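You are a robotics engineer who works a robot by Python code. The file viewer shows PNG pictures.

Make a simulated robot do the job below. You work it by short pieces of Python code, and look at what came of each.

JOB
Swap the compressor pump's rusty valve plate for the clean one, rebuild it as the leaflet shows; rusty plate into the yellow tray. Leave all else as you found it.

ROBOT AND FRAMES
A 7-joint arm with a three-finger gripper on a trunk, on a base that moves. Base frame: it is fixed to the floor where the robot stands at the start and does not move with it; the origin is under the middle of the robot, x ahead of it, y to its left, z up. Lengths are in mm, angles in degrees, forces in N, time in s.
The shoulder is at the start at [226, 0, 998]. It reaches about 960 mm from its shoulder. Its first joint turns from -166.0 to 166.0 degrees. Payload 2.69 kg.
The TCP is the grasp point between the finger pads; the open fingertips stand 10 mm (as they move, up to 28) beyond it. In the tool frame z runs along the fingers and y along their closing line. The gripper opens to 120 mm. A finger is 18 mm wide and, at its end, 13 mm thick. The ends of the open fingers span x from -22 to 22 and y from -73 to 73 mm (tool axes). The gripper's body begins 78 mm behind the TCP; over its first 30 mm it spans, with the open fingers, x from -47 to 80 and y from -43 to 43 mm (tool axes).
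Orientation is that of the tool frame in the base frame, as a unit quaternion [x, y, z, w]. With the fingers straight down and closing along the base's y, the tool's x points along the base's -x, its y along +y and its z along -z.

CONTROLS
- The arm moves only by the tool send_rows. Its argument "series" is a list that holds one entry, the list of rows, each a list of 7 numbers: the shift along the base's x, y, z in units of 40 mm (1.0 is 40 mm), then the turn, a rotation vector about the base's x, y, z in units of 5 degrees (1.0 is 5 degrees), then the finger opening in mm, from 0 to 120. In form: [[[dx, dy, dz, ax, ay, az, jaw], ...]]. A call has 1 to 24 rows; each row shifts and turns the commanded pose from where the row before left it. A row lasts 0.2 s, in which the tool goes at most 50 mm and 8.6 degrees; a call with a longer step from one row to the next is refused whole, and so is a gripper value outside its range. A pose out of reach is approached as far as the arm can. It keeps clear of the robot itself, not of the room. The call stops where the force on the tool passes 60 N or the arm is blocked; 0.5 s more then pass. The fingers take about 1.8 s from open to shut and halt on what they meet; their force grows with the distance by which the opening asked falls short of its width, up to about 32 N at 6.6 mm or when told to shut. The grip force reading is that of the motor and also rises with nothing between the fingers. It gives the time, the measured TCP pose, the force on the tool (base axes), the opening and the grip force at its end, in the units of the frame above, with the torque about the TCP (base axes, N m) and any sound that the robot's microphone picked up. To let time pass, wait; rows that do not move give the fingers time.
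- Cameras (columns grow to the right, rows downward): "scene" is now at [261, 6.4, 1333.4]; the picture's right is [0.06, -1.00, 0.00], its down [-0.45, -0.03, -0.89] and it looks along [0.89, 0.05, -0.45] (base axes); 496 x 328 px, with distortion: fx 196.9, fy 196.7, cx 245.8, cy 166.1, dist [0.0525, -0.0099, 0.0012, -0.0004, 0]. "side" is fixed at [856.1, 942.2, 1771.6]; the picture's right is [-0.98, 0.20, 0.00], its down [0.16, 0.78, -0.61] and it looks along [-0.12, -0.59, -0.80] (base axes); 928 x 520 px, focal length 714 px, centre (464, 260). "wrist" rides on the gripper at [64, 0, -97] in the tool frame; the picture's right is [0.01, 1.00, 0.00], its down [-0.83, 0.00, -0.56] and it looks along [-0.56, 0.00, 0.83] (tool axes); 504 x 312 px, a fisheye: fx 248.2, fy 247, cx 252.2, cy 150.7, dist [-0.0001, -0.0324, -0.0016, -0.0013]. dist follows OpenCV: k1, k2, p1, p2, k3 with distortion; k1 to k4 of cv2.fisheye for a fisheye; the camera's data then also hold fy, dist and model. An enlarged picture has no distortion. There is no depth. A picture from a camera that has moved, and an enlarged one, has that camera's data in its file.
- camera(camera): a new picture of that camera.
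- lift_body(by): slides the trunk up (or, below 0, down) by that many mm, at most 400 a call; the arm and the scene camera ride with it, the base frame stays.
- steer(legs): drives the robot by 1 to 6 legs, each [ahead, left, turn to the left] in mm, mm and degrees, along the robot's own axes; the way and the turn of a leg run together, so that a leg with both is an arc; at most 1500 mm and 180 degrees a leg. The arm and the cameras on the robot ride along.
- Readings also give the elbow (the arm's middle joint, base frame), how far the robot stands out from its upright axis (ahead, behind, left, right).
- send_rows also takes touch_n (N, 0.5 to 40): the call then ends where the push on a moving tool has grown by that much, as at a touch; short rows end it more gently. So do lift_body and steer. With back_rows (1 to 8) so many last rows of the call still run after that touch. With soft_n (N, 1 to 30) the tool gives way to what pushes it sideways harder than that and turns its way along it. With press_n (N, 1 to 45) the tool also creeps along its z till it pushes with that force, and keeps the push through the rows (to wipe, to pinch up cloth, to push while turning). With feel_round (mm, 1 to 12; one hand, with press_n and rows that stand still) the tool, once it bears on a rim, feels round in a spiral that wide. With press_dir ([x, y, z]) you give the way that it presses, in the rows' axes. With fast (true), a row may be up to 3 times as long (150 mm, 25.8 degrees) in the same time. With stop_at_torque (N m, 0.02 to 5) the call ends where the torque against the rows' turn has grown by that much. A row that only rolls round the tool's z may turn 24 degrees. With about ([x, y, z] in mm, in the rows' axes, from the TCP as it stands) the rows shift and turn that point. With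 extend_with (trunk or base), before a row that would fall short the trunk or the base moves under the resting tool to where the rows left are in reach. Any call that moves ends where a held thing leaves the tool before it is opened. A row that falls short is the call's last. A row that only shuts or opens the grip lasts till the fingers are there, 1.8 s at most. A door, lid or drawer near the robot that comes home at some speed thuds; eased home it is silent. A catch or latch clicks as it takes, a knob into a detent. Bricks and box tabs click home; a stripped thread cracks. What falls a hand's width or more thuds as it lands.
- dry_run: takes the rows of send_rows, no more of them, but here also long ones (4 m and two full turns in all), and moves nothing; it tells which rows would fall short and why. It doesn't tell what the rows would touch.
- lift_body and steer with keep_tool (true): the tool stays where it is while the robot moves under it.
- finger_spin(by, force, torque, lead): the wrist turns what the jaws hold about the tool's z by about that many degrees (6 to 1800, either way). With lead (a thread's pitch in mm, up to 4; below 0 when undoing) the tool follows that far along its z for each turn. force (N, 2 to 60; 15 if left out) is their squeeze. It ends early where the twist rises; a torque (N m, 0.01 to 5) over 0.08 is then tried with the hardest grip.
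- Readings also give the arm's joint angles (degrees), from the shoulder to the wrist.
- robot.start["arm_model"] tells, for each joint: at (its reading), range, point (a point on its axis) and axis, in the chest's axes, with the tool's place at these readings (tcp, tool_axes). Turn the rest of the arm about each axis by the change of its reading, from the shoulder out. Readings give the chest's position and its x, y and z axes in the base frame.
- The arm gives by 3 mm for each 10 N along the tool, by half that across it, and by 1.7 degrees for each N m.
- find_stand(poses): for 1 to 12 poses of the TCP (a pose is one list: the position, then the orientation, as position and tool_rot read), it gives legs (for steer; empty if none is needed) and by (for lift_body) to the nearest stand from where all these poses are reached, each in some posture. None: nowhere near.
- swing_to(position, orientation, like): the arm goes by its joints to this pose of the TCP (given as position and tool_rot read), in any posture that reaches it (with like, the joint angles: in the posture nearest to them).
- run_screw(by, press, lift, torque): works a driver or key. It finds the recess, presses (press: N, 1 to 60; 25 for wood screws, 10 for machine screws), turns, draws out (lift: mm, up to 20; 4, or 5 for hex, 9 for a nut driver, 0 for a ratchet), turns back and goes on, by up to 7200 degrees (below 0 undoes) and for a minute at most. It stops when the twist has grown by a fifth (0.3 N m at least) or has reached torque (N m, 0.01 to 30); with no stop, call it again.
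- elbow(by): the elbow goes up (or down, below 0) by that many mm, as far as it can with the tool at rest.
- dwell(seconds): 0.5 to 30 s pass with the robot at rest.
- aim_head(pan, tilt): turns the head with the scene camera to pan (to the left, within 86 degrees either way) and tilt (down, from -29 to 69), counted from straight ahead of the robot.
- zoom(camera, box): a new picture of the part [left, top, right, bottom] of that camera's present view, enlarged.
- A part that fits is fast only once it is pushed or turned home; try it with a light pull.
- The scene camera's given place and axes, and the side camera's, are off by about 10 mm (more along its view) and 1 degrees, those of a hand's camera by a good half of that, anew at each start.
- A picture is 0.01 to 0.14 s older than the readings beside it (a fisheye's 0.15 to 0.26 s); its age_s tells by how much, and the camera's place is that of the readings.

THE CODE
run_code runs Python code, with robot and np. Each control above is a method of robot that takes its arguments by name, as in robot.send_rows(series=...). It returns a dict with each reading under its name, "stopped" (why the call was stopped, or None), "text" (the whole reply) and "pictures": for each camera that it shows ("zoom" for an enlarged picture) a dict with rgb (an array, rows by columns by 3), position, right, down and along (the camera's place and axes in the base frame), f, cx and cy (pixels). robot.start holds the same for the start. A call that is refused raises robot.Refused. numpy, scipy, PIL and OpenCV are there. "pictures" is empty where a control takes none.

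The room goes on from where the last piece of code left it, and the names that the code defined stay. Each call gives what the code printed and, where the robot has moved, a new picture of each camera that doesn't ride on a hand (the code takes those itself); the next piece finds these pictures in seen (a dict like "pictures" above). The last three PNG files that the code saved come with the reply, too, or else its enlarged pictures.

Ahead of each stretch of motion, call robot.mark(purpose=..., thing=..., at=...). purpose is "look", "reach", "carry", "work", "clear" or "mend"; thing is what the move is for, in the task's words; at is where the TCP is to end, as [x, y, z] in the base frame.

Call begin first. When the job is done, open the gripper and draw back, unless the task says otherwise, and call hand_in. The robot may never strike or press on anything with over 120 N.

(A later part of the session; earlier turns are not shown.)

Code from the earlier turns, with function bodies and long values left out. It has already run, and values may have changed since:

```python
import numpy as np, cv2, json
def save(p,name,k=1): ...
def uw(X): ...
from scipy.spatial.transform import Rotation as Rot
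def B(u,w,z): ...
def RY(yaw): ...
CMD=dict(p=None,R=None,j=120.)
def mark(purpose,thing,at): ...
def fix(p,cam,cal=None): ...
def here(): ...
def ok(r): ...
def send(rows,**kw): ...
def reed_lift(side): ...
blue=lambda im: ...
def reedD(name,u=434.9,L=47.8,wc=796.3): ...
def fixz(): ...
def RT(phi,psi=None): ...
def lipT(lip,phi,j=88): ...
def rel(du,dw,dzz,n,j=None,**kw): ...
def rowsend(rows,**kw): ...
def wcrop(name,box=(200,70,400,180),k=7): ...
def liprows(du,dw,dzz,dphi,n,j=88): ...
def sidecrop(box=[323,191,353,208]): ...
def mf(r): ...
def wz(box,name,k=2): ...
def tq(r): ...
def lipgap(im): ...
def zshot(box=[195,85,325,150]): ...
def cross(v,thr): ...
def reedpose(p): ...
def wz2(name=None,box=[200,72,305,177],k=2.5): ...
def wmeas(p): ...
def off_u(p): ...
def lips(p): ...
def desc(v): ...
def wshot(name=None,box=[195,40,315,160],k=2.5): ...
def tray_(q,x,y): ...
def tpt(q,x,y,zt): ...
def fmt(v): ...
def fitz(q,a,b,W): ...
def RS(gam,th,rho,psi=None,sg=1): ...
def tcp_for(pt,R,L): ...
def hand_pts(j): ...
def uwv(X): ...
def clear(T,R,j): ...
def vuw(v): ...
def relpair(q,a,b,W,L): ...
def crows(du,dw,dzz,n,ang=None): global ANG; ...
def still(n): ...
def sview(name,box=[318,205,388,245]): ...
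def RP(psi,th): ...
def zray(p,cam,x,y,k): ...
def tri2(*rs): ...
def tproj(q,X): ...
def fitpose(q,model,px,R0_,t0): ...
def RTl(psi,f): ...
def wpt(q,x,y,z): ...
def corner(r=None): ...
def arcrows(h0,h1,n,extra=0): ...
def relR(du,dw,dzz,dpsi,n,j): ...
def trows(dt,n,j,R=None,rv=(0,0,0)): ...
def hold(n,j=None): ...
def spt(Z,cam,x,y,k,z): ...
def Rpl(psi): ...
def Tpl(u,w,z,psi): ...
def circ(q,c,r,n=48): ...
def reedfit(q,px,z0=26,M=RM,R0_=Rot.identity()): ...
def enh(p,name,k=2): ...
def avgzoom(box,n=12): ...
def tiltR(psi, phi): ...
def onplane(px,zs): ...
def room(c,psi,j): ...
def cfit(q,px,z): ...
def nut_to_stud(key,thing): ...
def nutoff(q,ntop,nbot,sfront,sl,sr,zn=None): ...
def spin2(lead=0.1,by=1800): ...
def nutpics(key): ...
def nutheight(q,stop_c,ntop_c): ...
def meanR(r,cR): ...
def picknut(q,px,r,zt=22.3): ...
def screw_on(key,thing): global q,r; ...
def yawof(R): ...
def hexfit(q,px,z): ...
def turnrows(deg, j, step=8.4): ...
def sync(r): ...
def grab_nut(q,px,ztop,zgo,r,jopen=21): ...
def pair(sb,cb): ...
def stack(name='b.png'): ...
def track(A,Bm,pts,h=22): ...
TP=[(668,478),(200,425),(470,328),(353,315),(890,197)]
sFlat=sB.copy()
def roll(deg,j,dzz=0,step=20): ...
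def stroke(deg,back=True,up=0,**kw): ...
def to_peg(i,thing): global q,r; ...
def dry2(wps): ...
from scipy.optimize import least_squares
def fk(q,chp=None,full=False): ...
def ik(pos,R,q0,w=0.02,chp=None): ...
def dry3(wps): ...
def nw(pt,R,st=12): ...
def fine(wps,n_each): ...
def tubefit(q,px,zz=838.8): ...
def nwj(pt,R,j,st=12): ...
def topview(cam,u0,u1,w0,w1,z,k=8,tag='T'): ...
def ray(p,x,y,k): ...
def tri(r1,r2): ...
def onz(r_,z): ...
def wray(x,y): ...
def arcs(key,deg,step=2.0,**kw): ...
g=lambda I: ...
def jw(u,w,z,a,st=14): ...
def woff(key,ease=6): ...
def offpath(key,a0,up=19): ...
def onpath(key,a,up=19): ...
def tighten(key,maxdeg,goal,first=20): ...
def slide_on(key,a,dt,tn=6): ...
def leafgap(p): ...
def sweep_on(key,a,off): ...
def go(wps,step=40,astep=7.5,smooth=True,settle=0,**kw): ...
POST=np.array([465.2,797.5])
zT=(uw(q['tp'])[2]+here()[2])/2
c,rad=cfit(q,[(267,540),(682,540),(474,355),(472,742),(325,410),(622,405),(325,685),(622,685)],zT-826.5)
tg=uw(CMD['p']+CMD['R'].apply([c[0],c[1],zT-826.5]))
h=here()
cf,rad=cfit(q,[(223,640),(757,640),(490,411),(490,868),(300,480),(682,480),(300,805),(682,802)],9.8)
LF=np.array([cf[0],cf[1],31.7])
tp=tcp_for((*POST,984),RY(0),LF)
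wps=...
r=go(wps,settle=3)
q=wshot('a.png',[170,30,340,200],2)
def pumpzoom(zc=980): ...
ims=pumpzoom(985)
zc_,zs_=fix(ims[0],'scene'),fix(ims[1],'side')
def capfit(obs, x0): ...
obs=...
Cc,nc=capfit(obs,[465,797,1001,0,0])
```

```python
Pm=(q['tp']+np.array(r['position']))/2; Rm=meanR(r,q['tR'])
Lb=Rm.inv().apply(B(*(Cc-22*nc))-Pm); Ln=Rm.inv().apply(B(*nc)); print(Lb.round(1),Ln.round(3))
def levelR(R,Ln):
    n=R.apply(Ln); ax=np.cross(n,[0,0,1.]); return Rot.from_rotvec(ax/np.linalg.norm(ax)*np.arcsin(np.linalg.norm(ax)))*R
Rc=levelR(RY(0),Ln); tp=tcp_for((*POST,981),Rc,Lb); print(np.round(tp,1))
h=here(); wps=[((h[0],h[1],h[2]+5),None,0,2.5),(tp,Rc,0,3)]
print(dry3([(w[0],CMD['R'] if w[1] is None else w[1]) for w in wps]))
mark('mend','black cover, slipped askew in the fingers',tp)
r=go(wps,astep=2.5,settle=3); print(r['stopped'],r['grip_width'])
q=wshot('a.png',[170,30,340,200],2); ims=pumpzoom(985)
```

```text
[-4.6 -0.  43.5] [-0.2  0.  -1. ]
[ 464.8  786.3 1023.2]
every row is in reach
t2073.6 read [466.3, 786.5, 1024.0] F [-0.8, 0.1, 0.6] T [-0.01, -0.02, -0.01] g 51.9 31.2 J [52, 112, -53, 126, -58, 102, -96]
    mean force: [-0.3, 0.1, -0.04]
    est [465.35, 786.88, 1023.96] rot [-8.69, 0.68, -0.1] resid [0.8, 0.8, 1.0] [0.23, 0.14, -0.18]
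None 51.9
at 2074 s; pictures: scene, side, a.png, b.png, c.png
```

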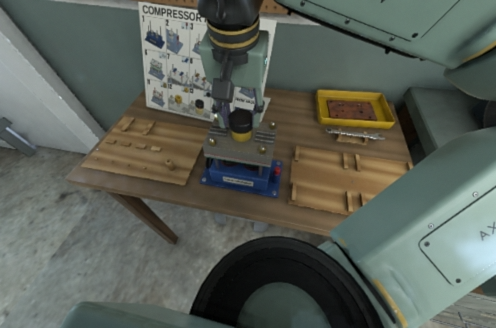

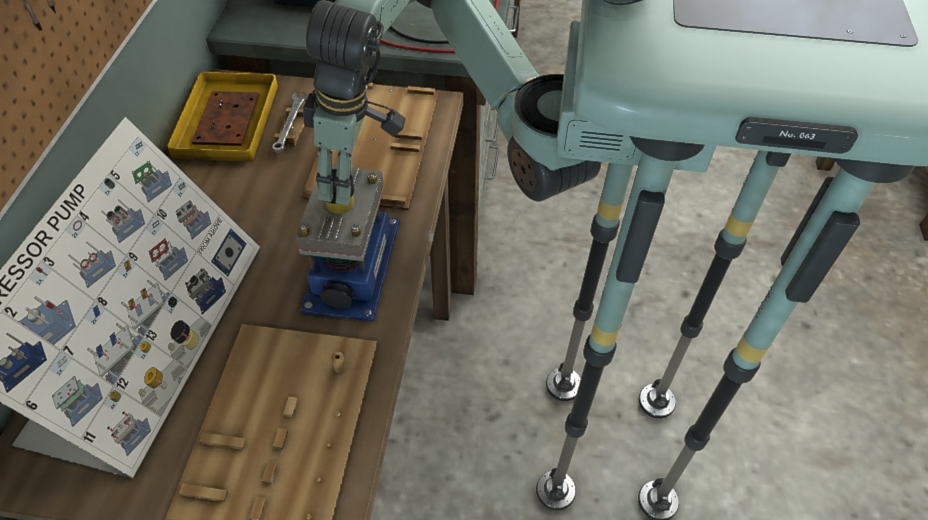

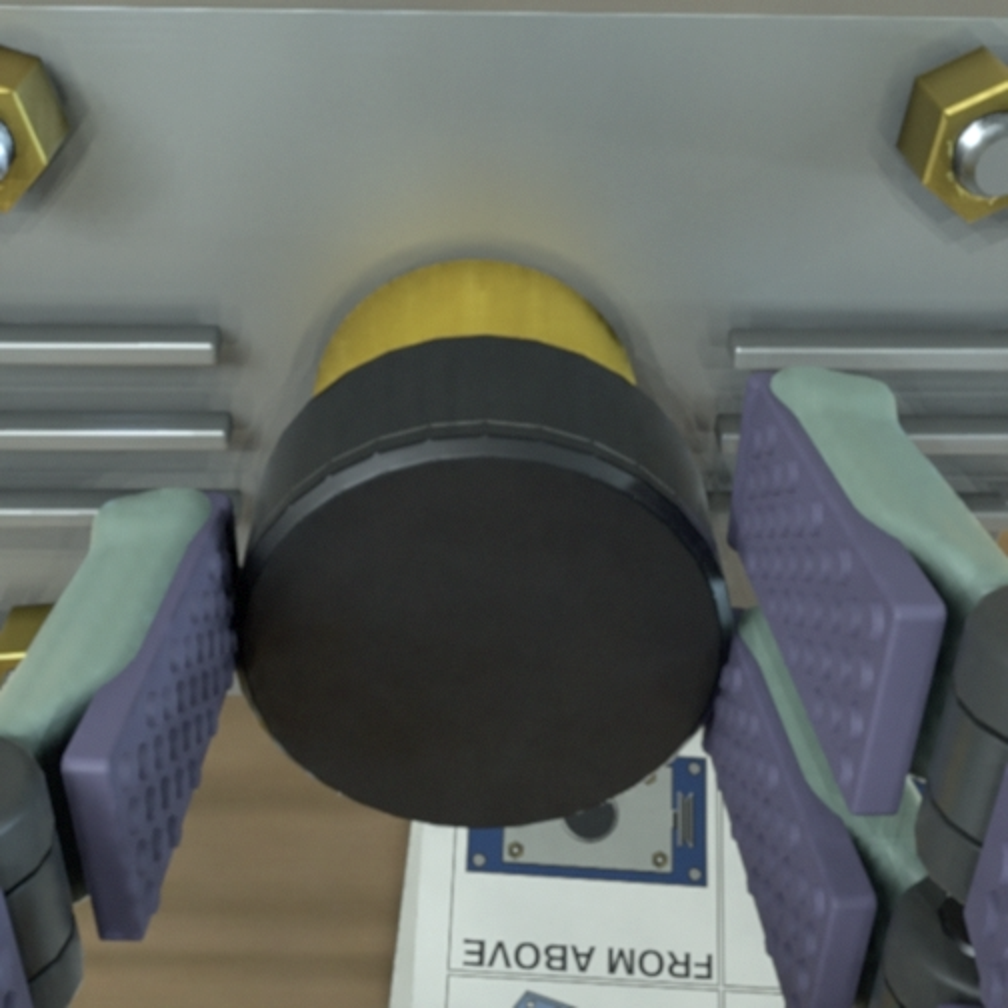

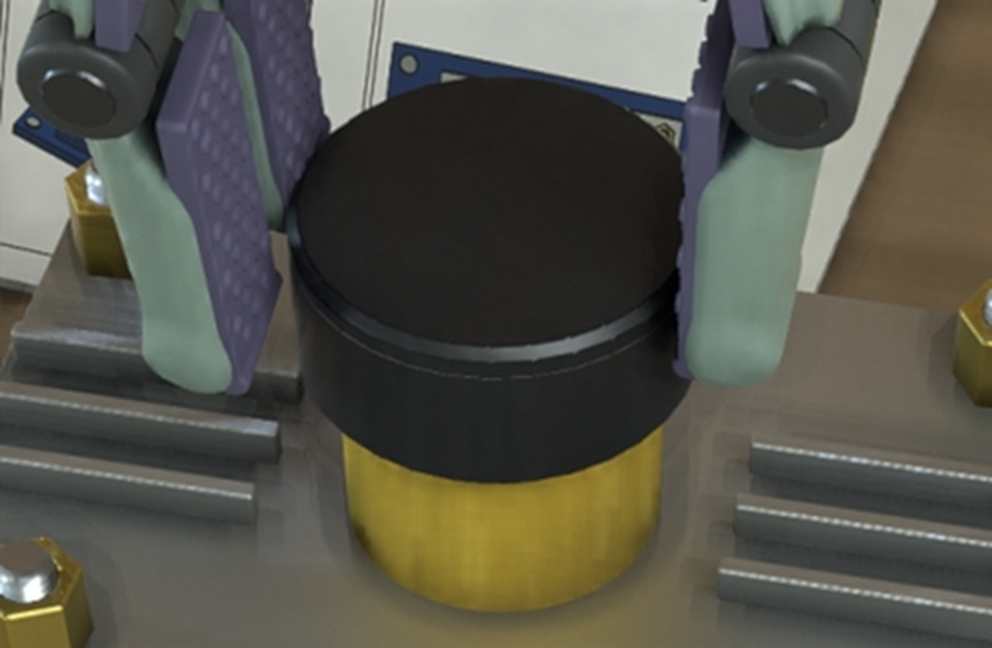

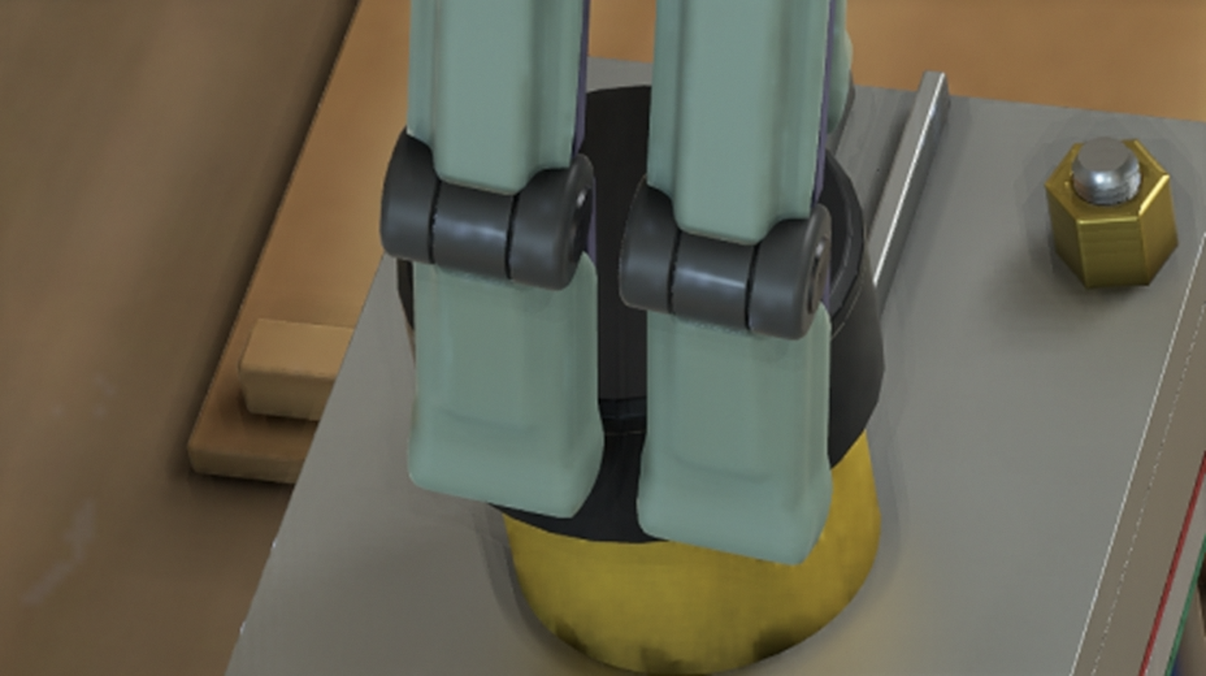

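```python
zc_,zs_=fix(ims[0],'scene'),fix(ims[1],'side')
obs=[(wray(*p),25.05,0) for p in [(243,640),(722,640),(487,457),(482,826),(310,520),(660,520),(310,768),(655,766)]]+[(wray(*p),26,22) for p in [(487,335),(400,348),(570,350)]]
obs+=[(ray(zc_,*p,2),25.05,0) for p in [(298,208),(500,77),(500,347),(360,112),(360,305),(640,120),(640,305)]]+[(ray(zc_,*p,2),26,22) for p in [(500,483),(380,450),(620,455)]]
obs+=[(ray(zs_,*p,1.3),25.05,0) for p in [(850,235),(620,400),(625,87)]]+[(ray(zs_,*p,1.3),26,22) for p in [(620,542),(865,430),(520,520)]]
Cc,nc=capfit(obs,[465,797,1003,0,0]); Cb=Cc-22*nc; print(Cb.round(2))
Pf=np.array([onz(ray(zc_,*p,2),953.3) for p in [(505,611),(400,580),(610,580),(352,520)]]+[onz(ray(zs_,*p,1.3),953.3) for p in [(690,673),(560,640),(830,630),(878,540)]])[:,:2]
Fc=least_squares(lambda c:np.linalg.norm(Pf-c,axis=1)-21.4,POST).x; print('filter',Fc.round(2))
e=(Fc+POST)/2-Cb[:2]; print(e.round(2))
if np.linalg.norm(e)<2.5:
    mark('work','black cover onto the filter',(here()[0],here()[1],here()[2]-19))
    r=send(rel(e[0],e[1],-1.5,1,0)+rel(0,0,-21,9,0),touch_n=5); print(here(),uw(CMD['p']+CMD['R'].apply(Lb)).round(1), r['text'][-200:])
    r=send(hold(2,0)); q=wshot('a.png',[170,30,340,200],2); ims=pumpzoom(985)
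```

```text
top centre [ 465.   799.  1002.8] normal [-0. -0.  1.] rms 0.54
[ 0.   0.3 -0.8  1.  -1.1 -0.6  0.6  0.4 -0.3 -0.3 -0.2  0.2 -0.7  0.5 -0.1 -0.  -0.9 -0.1  0.7 -0.1  0.6  0.5 -0.   0.2 -0.   0.9 -0.3]
[465.5 799.  980.8]
filter [465.3 797.1]
[-0.3 -1.7]
t2076.5 read [465.4, 786.6, 1003.7] F [1.3, 2.7, 1.7] T [-0.07, -0.2, 0.02] g 51.9 31.3 J [52, 111, -55, 129, -60, 101, -95]
    heard: snap | stopped in row 10: the force on the tool changed by as much as was asked; the commanded pose now lies on the row's line, as far along as the tool got
    est [465.25, 786.67, 1002.92] rot [-8.69, 0.68, -0.1] resid [0.2, 1.5, 1.5] [-0.11, -0.33, -0.08]
[ 465.3  786.7 1002.9] [465.7 797.8 960.7] .0, 1.0]]
head pan, tilt: [13.9, 55.1]
heard: snap
stopped in row 10: the force on the tool changed by as much as was asked; the commanded pose now lies on the row's line, as far along as the tool got
t2076.9 read [465.4, 786.6, 1003.7] F [1.9, 4.5, 0.9] T [0.0, -0.31, 0.01] g 51.9 30.4 J [52, 111, -55, 129, -60, 101, -95]
    mean force: [4.22, 0.41, 1.2]
    est [465.25, 786.67, 1002.92] rot [-8.69, 0.68, -0.1] (loaded)
at 2077 s; pictures: scene, side, a.png, b.png, c.png
```

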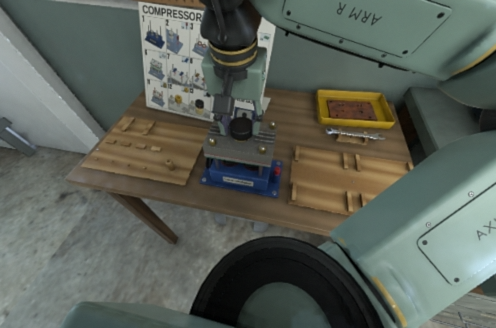

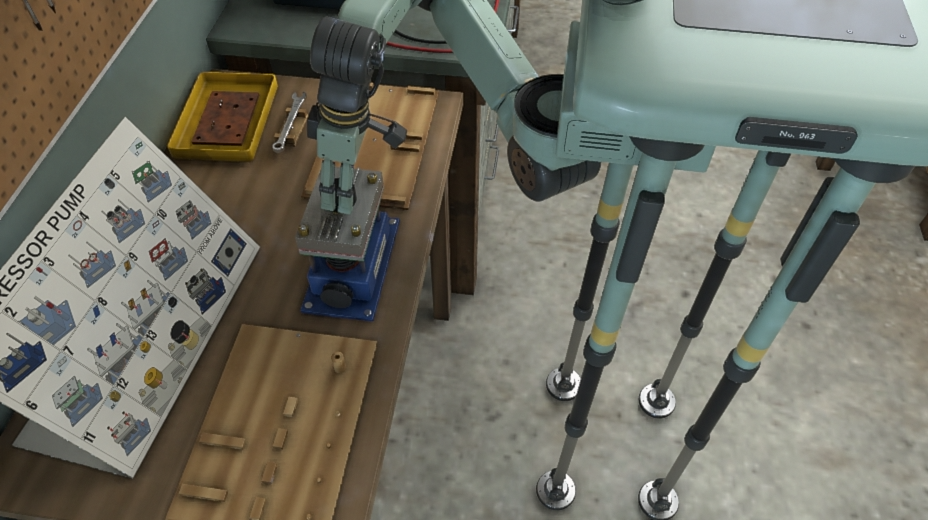

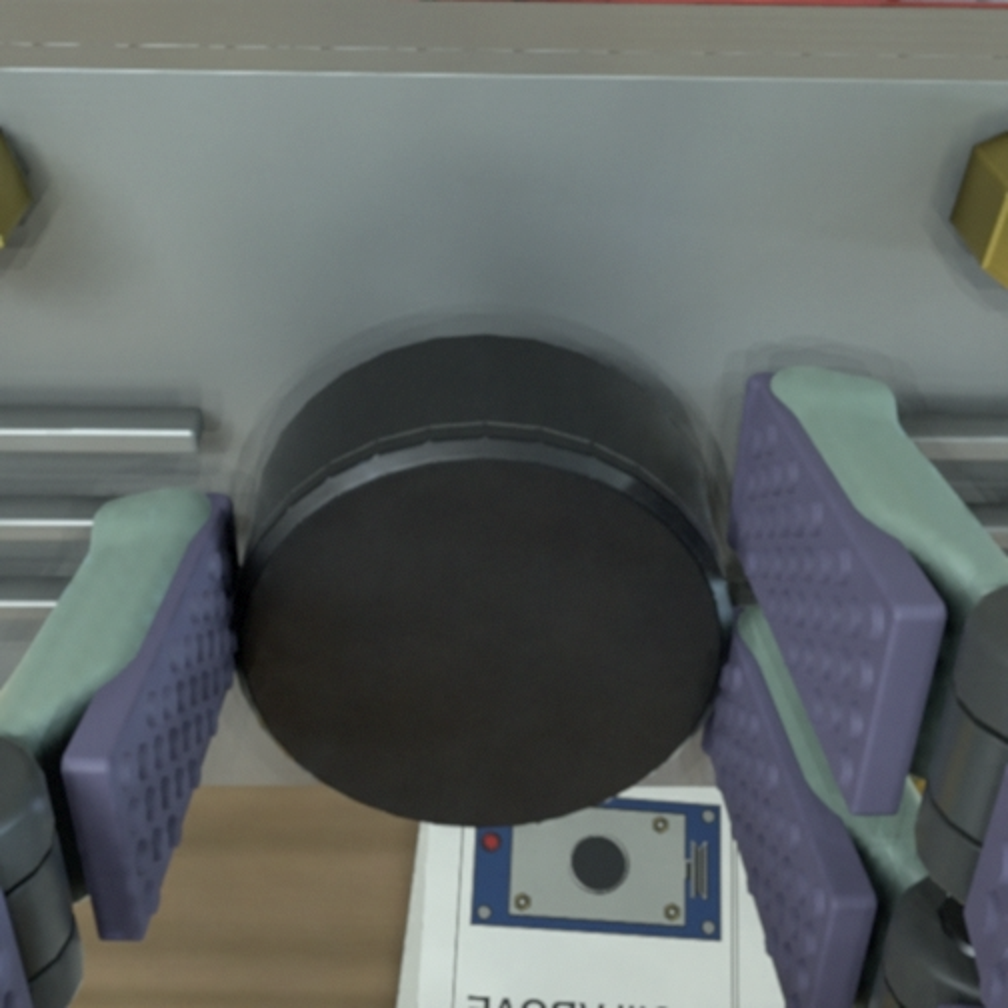

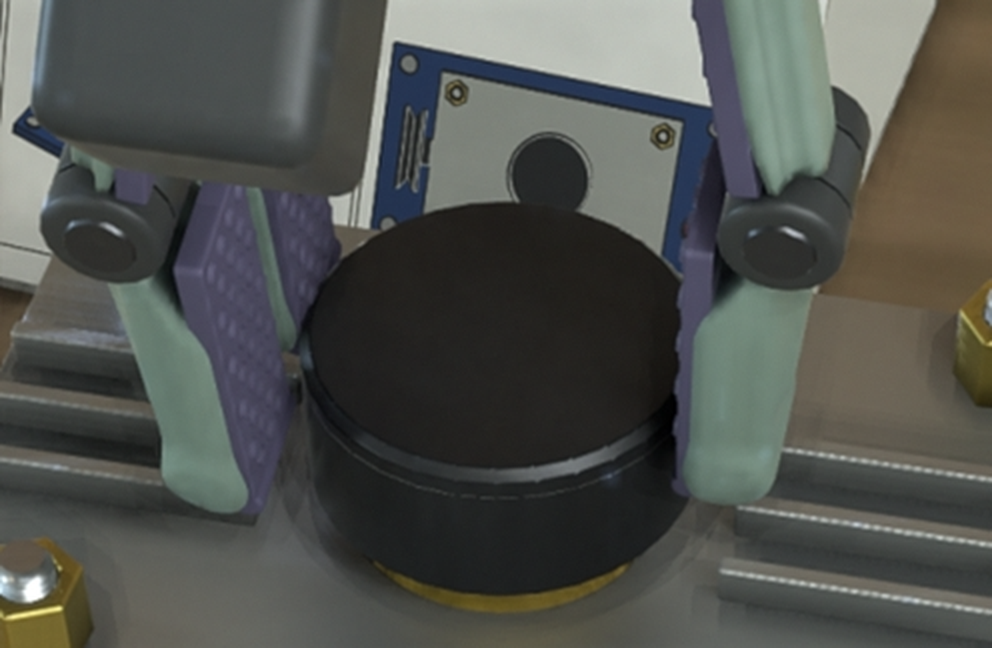

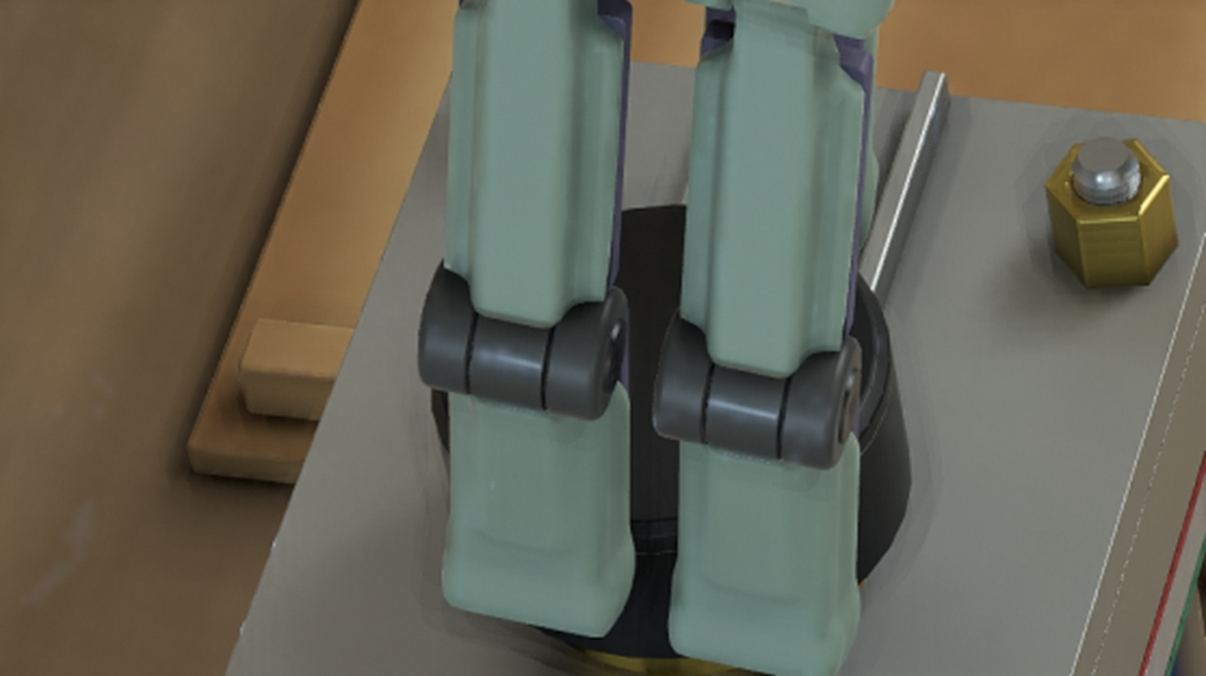

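```python
mark('work','black cover, light pull to check the snap',(here()[0],here()[1],here()[2]+2))
r=send(rel(0.6,0,2.2,4,0)+hold(2,0)); print(mf(r),uw(r['position']).round(1),'heard' in r['text'])
```

```text
t2078.2 read [465.4, 786.7, 1003.7] F [1.4, 4.0, -7.0] T [-0.06, -0.3, -0.01] g 51.9 31.2 J [52, 110, -55, 129, -60, 101, -95]
    mean force: [3.84, 0.08, -6.66]
    est [465.85, 786.67, 1005.12] rot [-8.69, 0.68, -0.1] (loaded)
[ 1.3  3.6 -6.7] [ 465.4  786.7 1003.7] False
at 2078 s; pictures: scene, side
```

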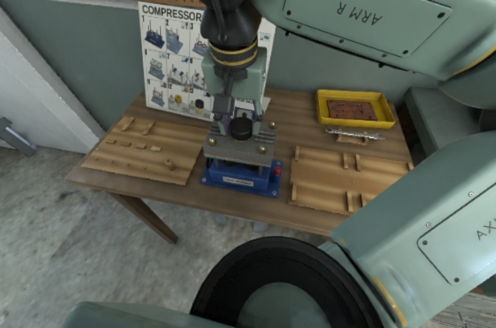

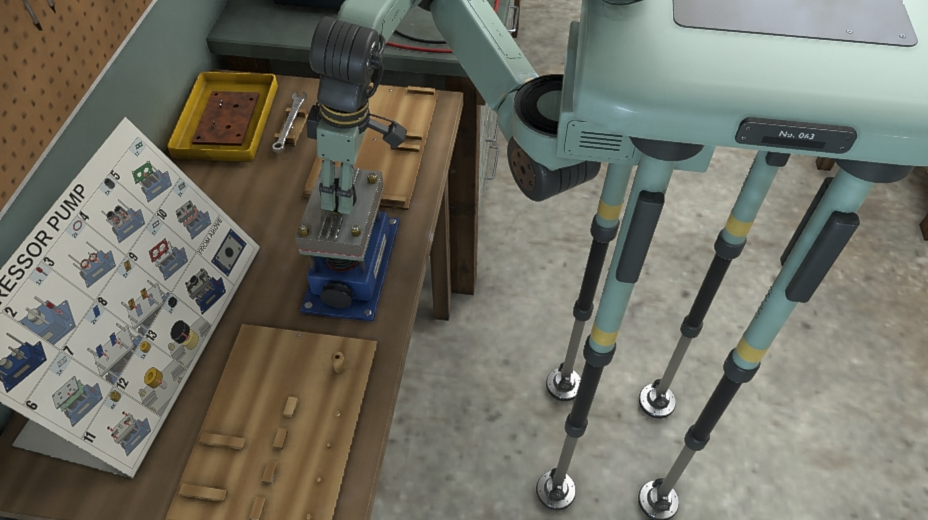

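```python
h=here(); end=(400,720,1110)
wps=[((h[0],h[1]-2,1022),None,72,10),((450,765,1065),-3,72,25),(end,-10,72,25)]
print(dry3([(w[0],CMD['R'] if w[1] is None else RY(w[1])) for w in wps]))
mark('clear','black cover',end)
r=send(rel(0,0,-1.8,1,0)+hold(1,72)); print('heard' in r['text'])
r=ok(go(wps,settle=3)); print('heard' in r['text'],r['grip_width'])
z=robot.zoom(camera='side',box=[270,150,420,330])['pictures']['zoom']; save(z,'a.png',1.8)
z=robot.zoom(camera='side',box=[160,60,330,170])['pictures']['zoom']; save(z,'b.png',1.4)
z=robot.zoom(camera='side',box=[130,300,400,519])['pictures']['zoom']; save(z,'c.png',1.3)
```

```text
every row is in reach
t2079.1 read [465.3, 785.0, 1002.9] F [0.8, -0.6, -0.4] T [0.03, 0.02, 0.01] g 71.6 0.1 J [52, 110, -54, 129, -60, 101, -95]
    est [465.06, 785.64, 1003.22] rot [-8.73, 0.53, -0.1] resid [-1.2, -1.5, -0.2] [-0.11, -0.42, -0.03]
False
t2081.8 read [400.0, 718.0, 1110.1] F [0.3, 0.1, 0.5] T [-0.0, -0.03, 0.0] g 71.6 0.0 J [62, 114, -39, 120, -39, 114, -90]
    mean force: [0.31, -0.29, -0.07]
    est [400.26, 718.9, 1110.1] rot [-0.09, 0.05, -10.03] resid [0.4, -1.6, 0.1] [-0.22, 0.1, -0.07]
False 71.6
at 2082 s; pictures: scene, side, a.png, b.png, c.png
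```

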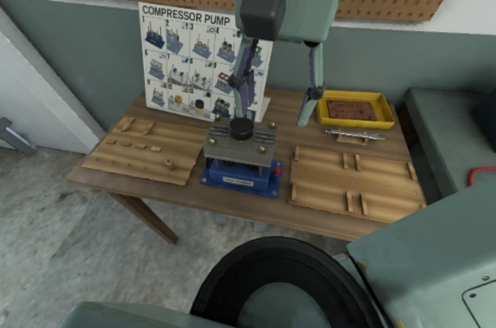

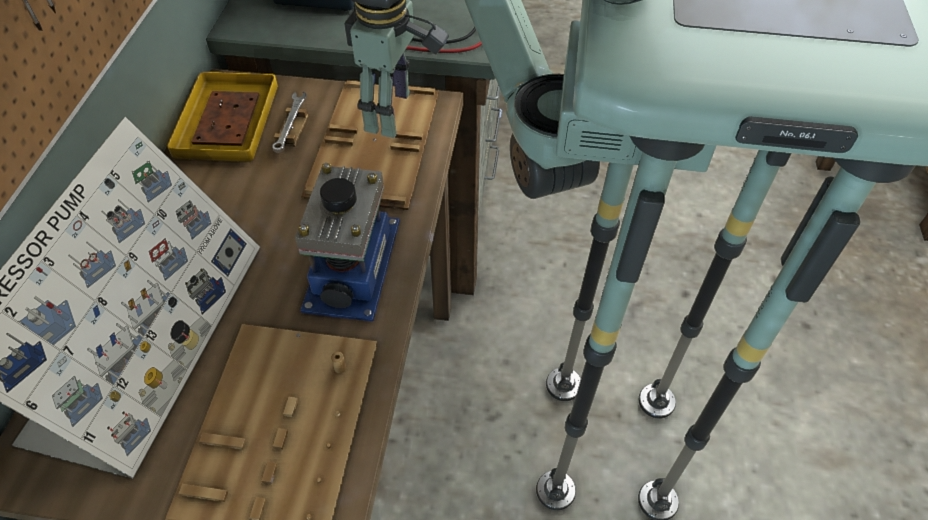

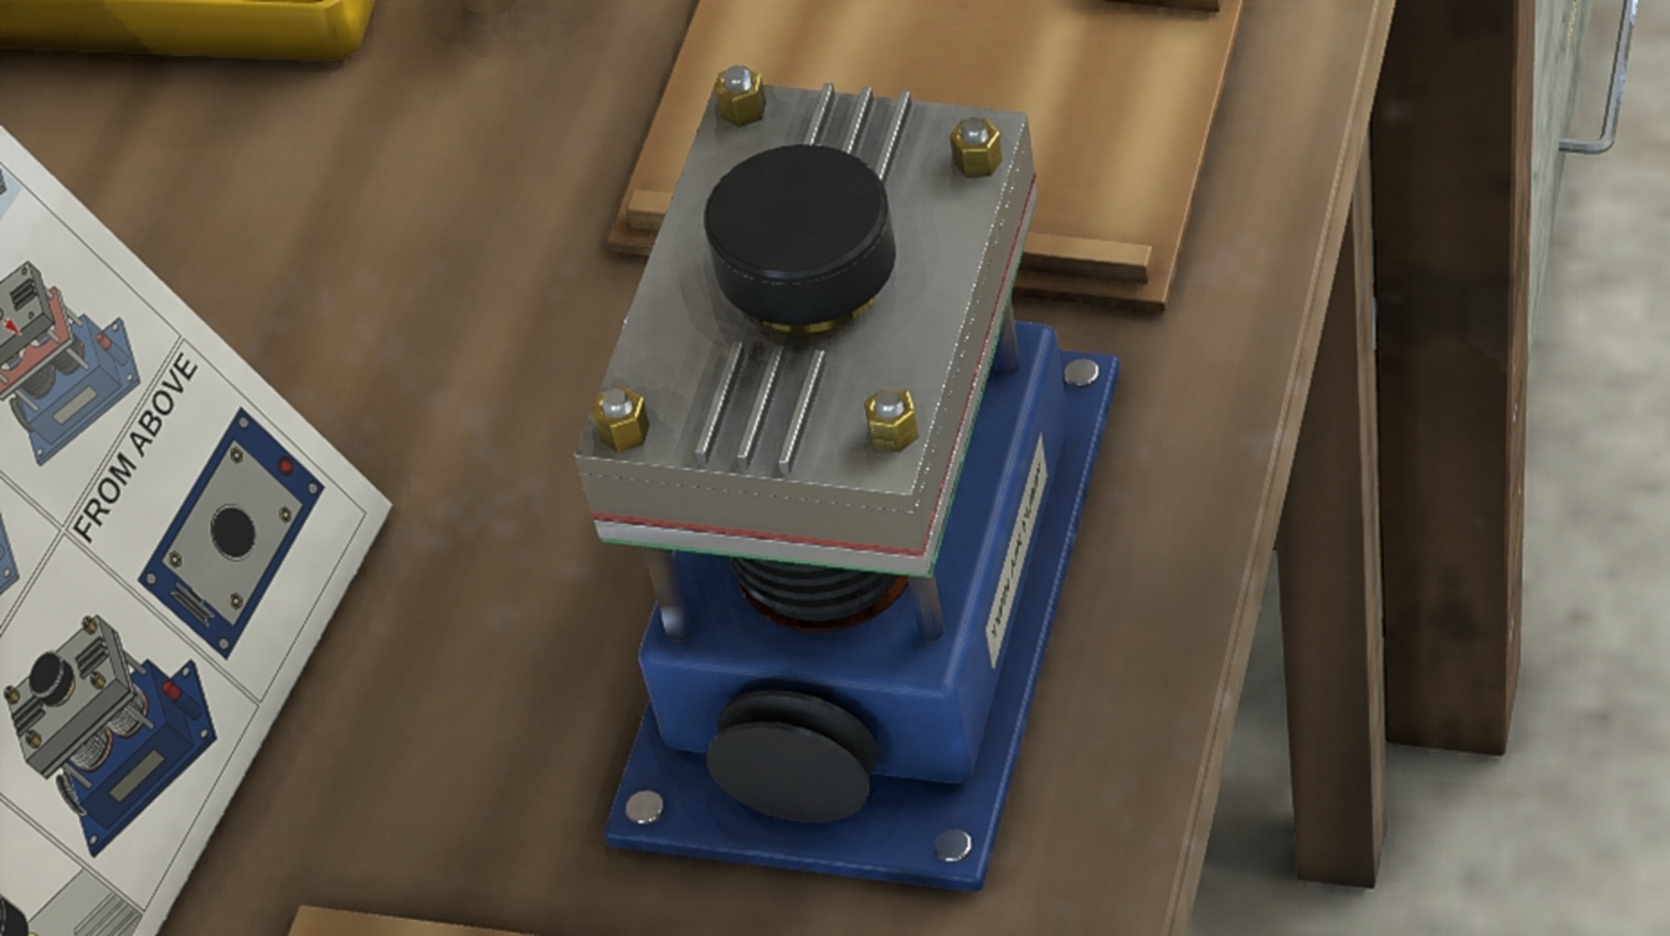

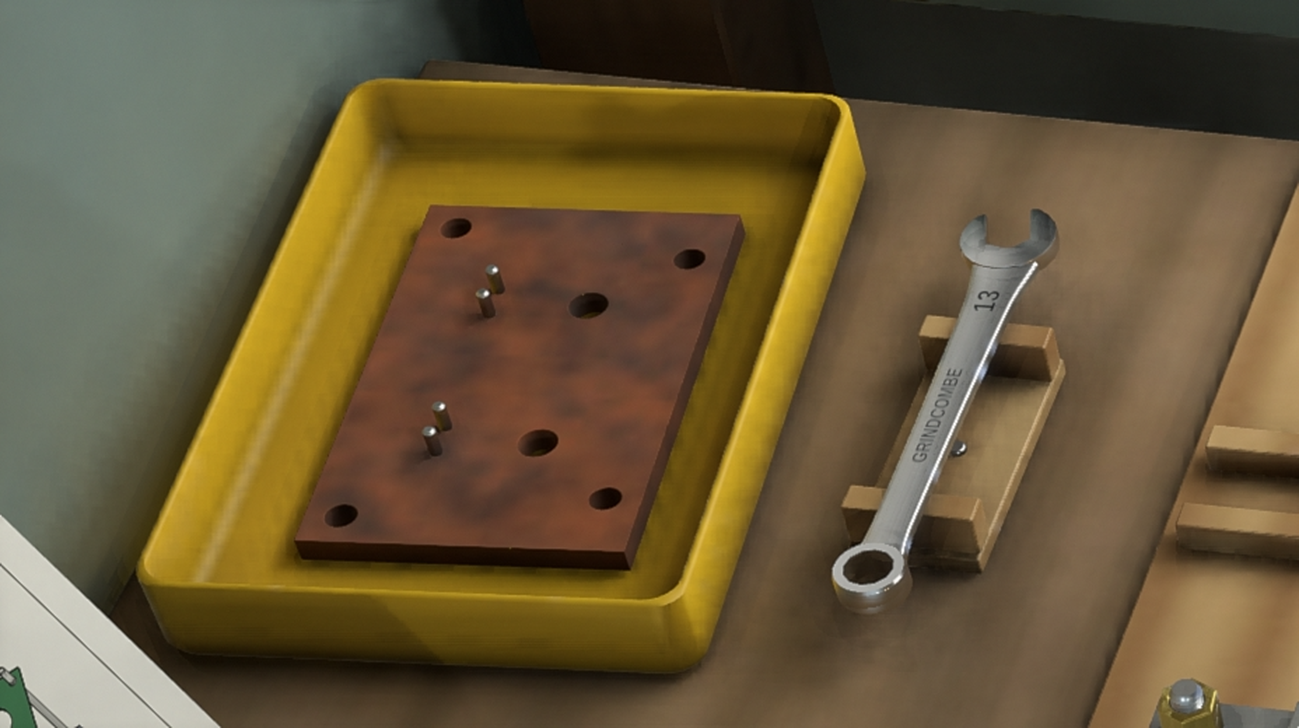

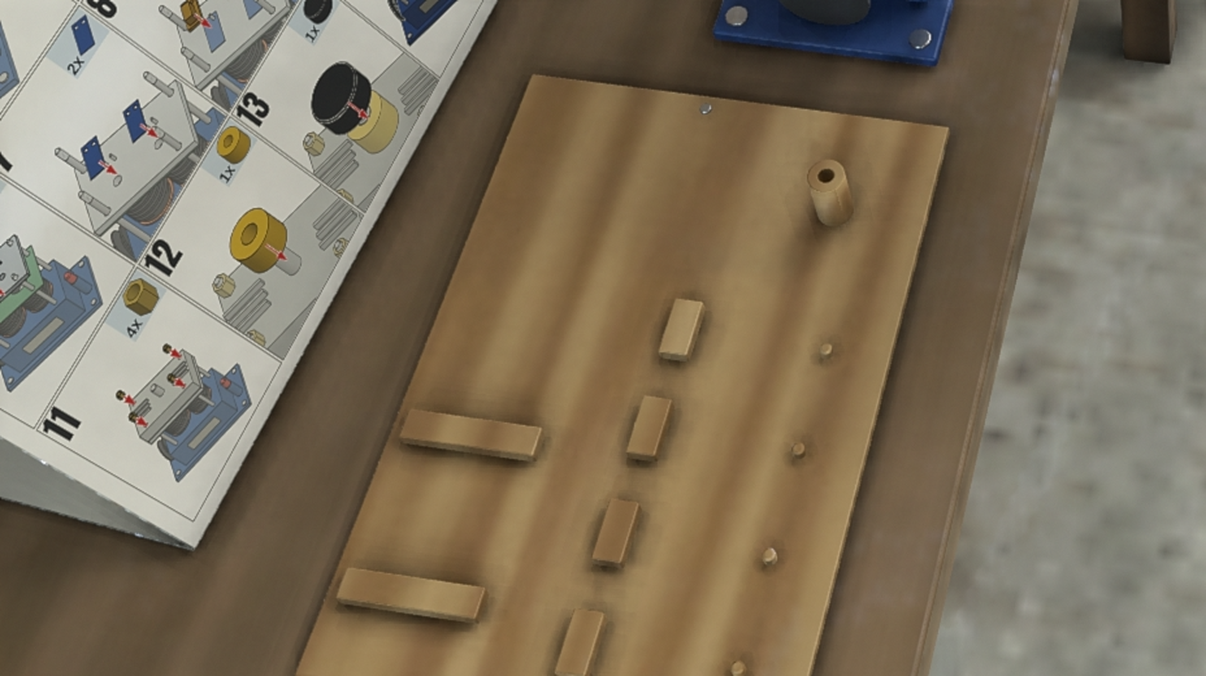

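```python
s0=np.array(robot.start['pictures']['side']['rgb']); s1=np.array(robot.camera(camera='side')['pictures']['side']['rgb'])
save(np.hstack([s0[:,:520],s1[:,:520]]),'a.png',1.6)
z=robot.zoom(camera='scene',box=[195,112,295,202])['pictures']['zoom']; save(z,'b.png',2.2)
print(track(sFlat,stack('c.png')['rgb'],TP))
```

```text
[(-0.17, -2.55, 0.97), (-0.98, 0.03, 1.0), (-5.22, -1.41, 0.98), (-4.98, -1.52, 0.96), (-0.03, -0.06, 1.0)]
at 2082 s; pictures: a.png, b.png, c.png
```

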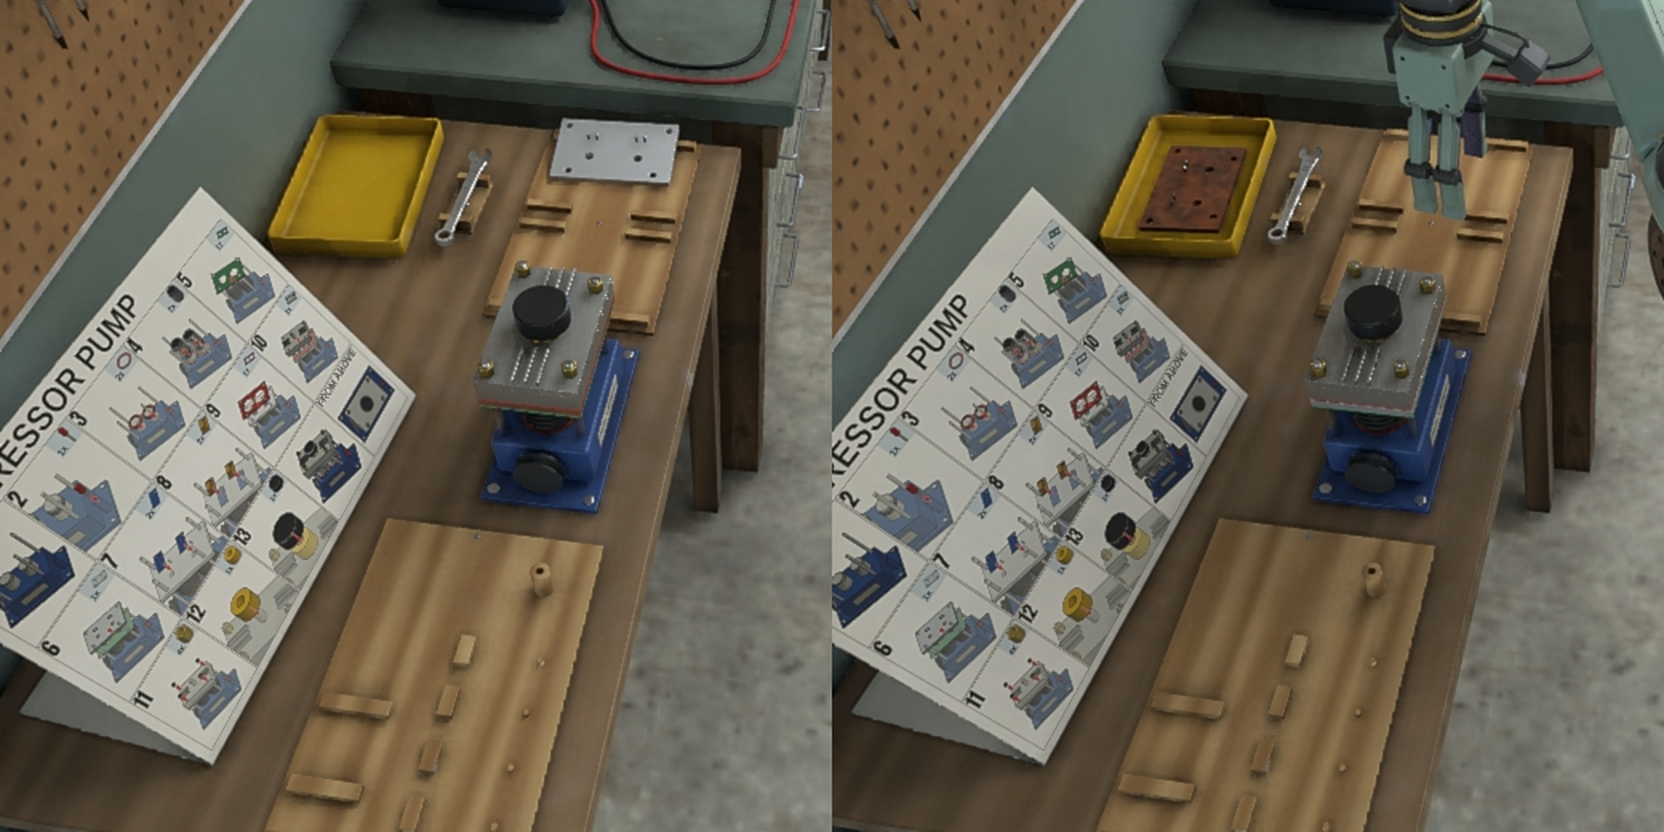

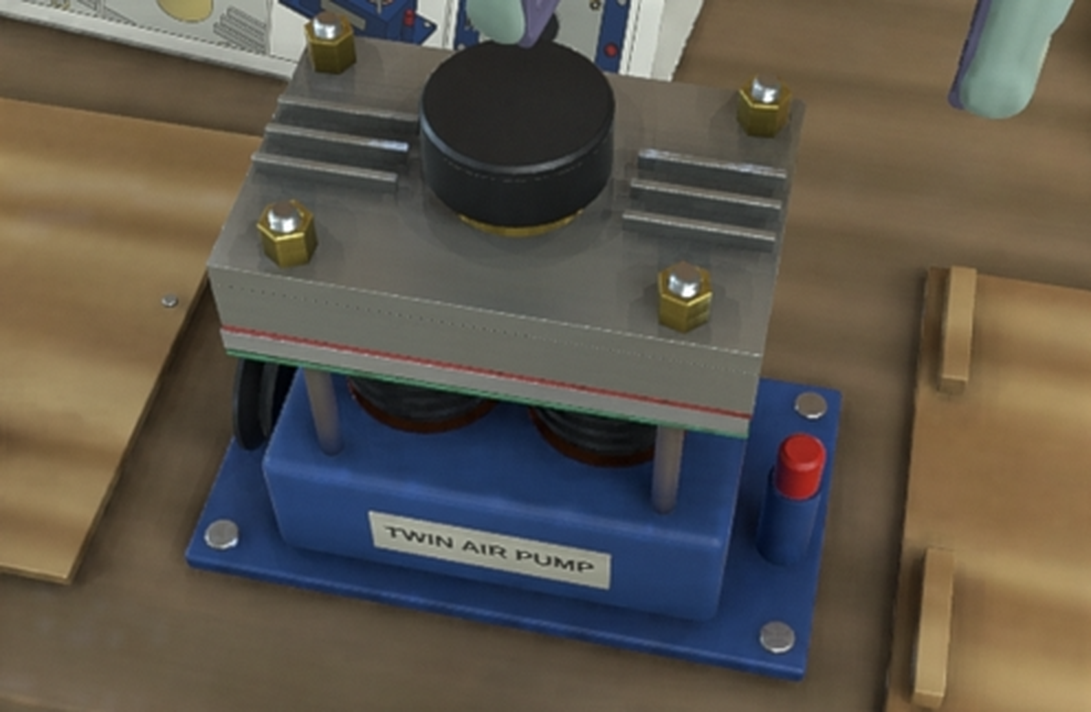

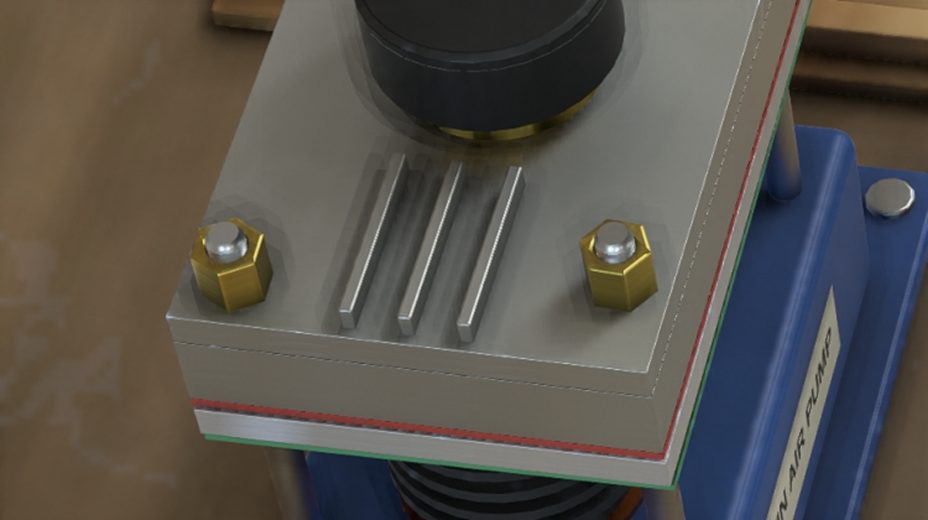

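Request:
hand_in()

```text
Handed in.
```

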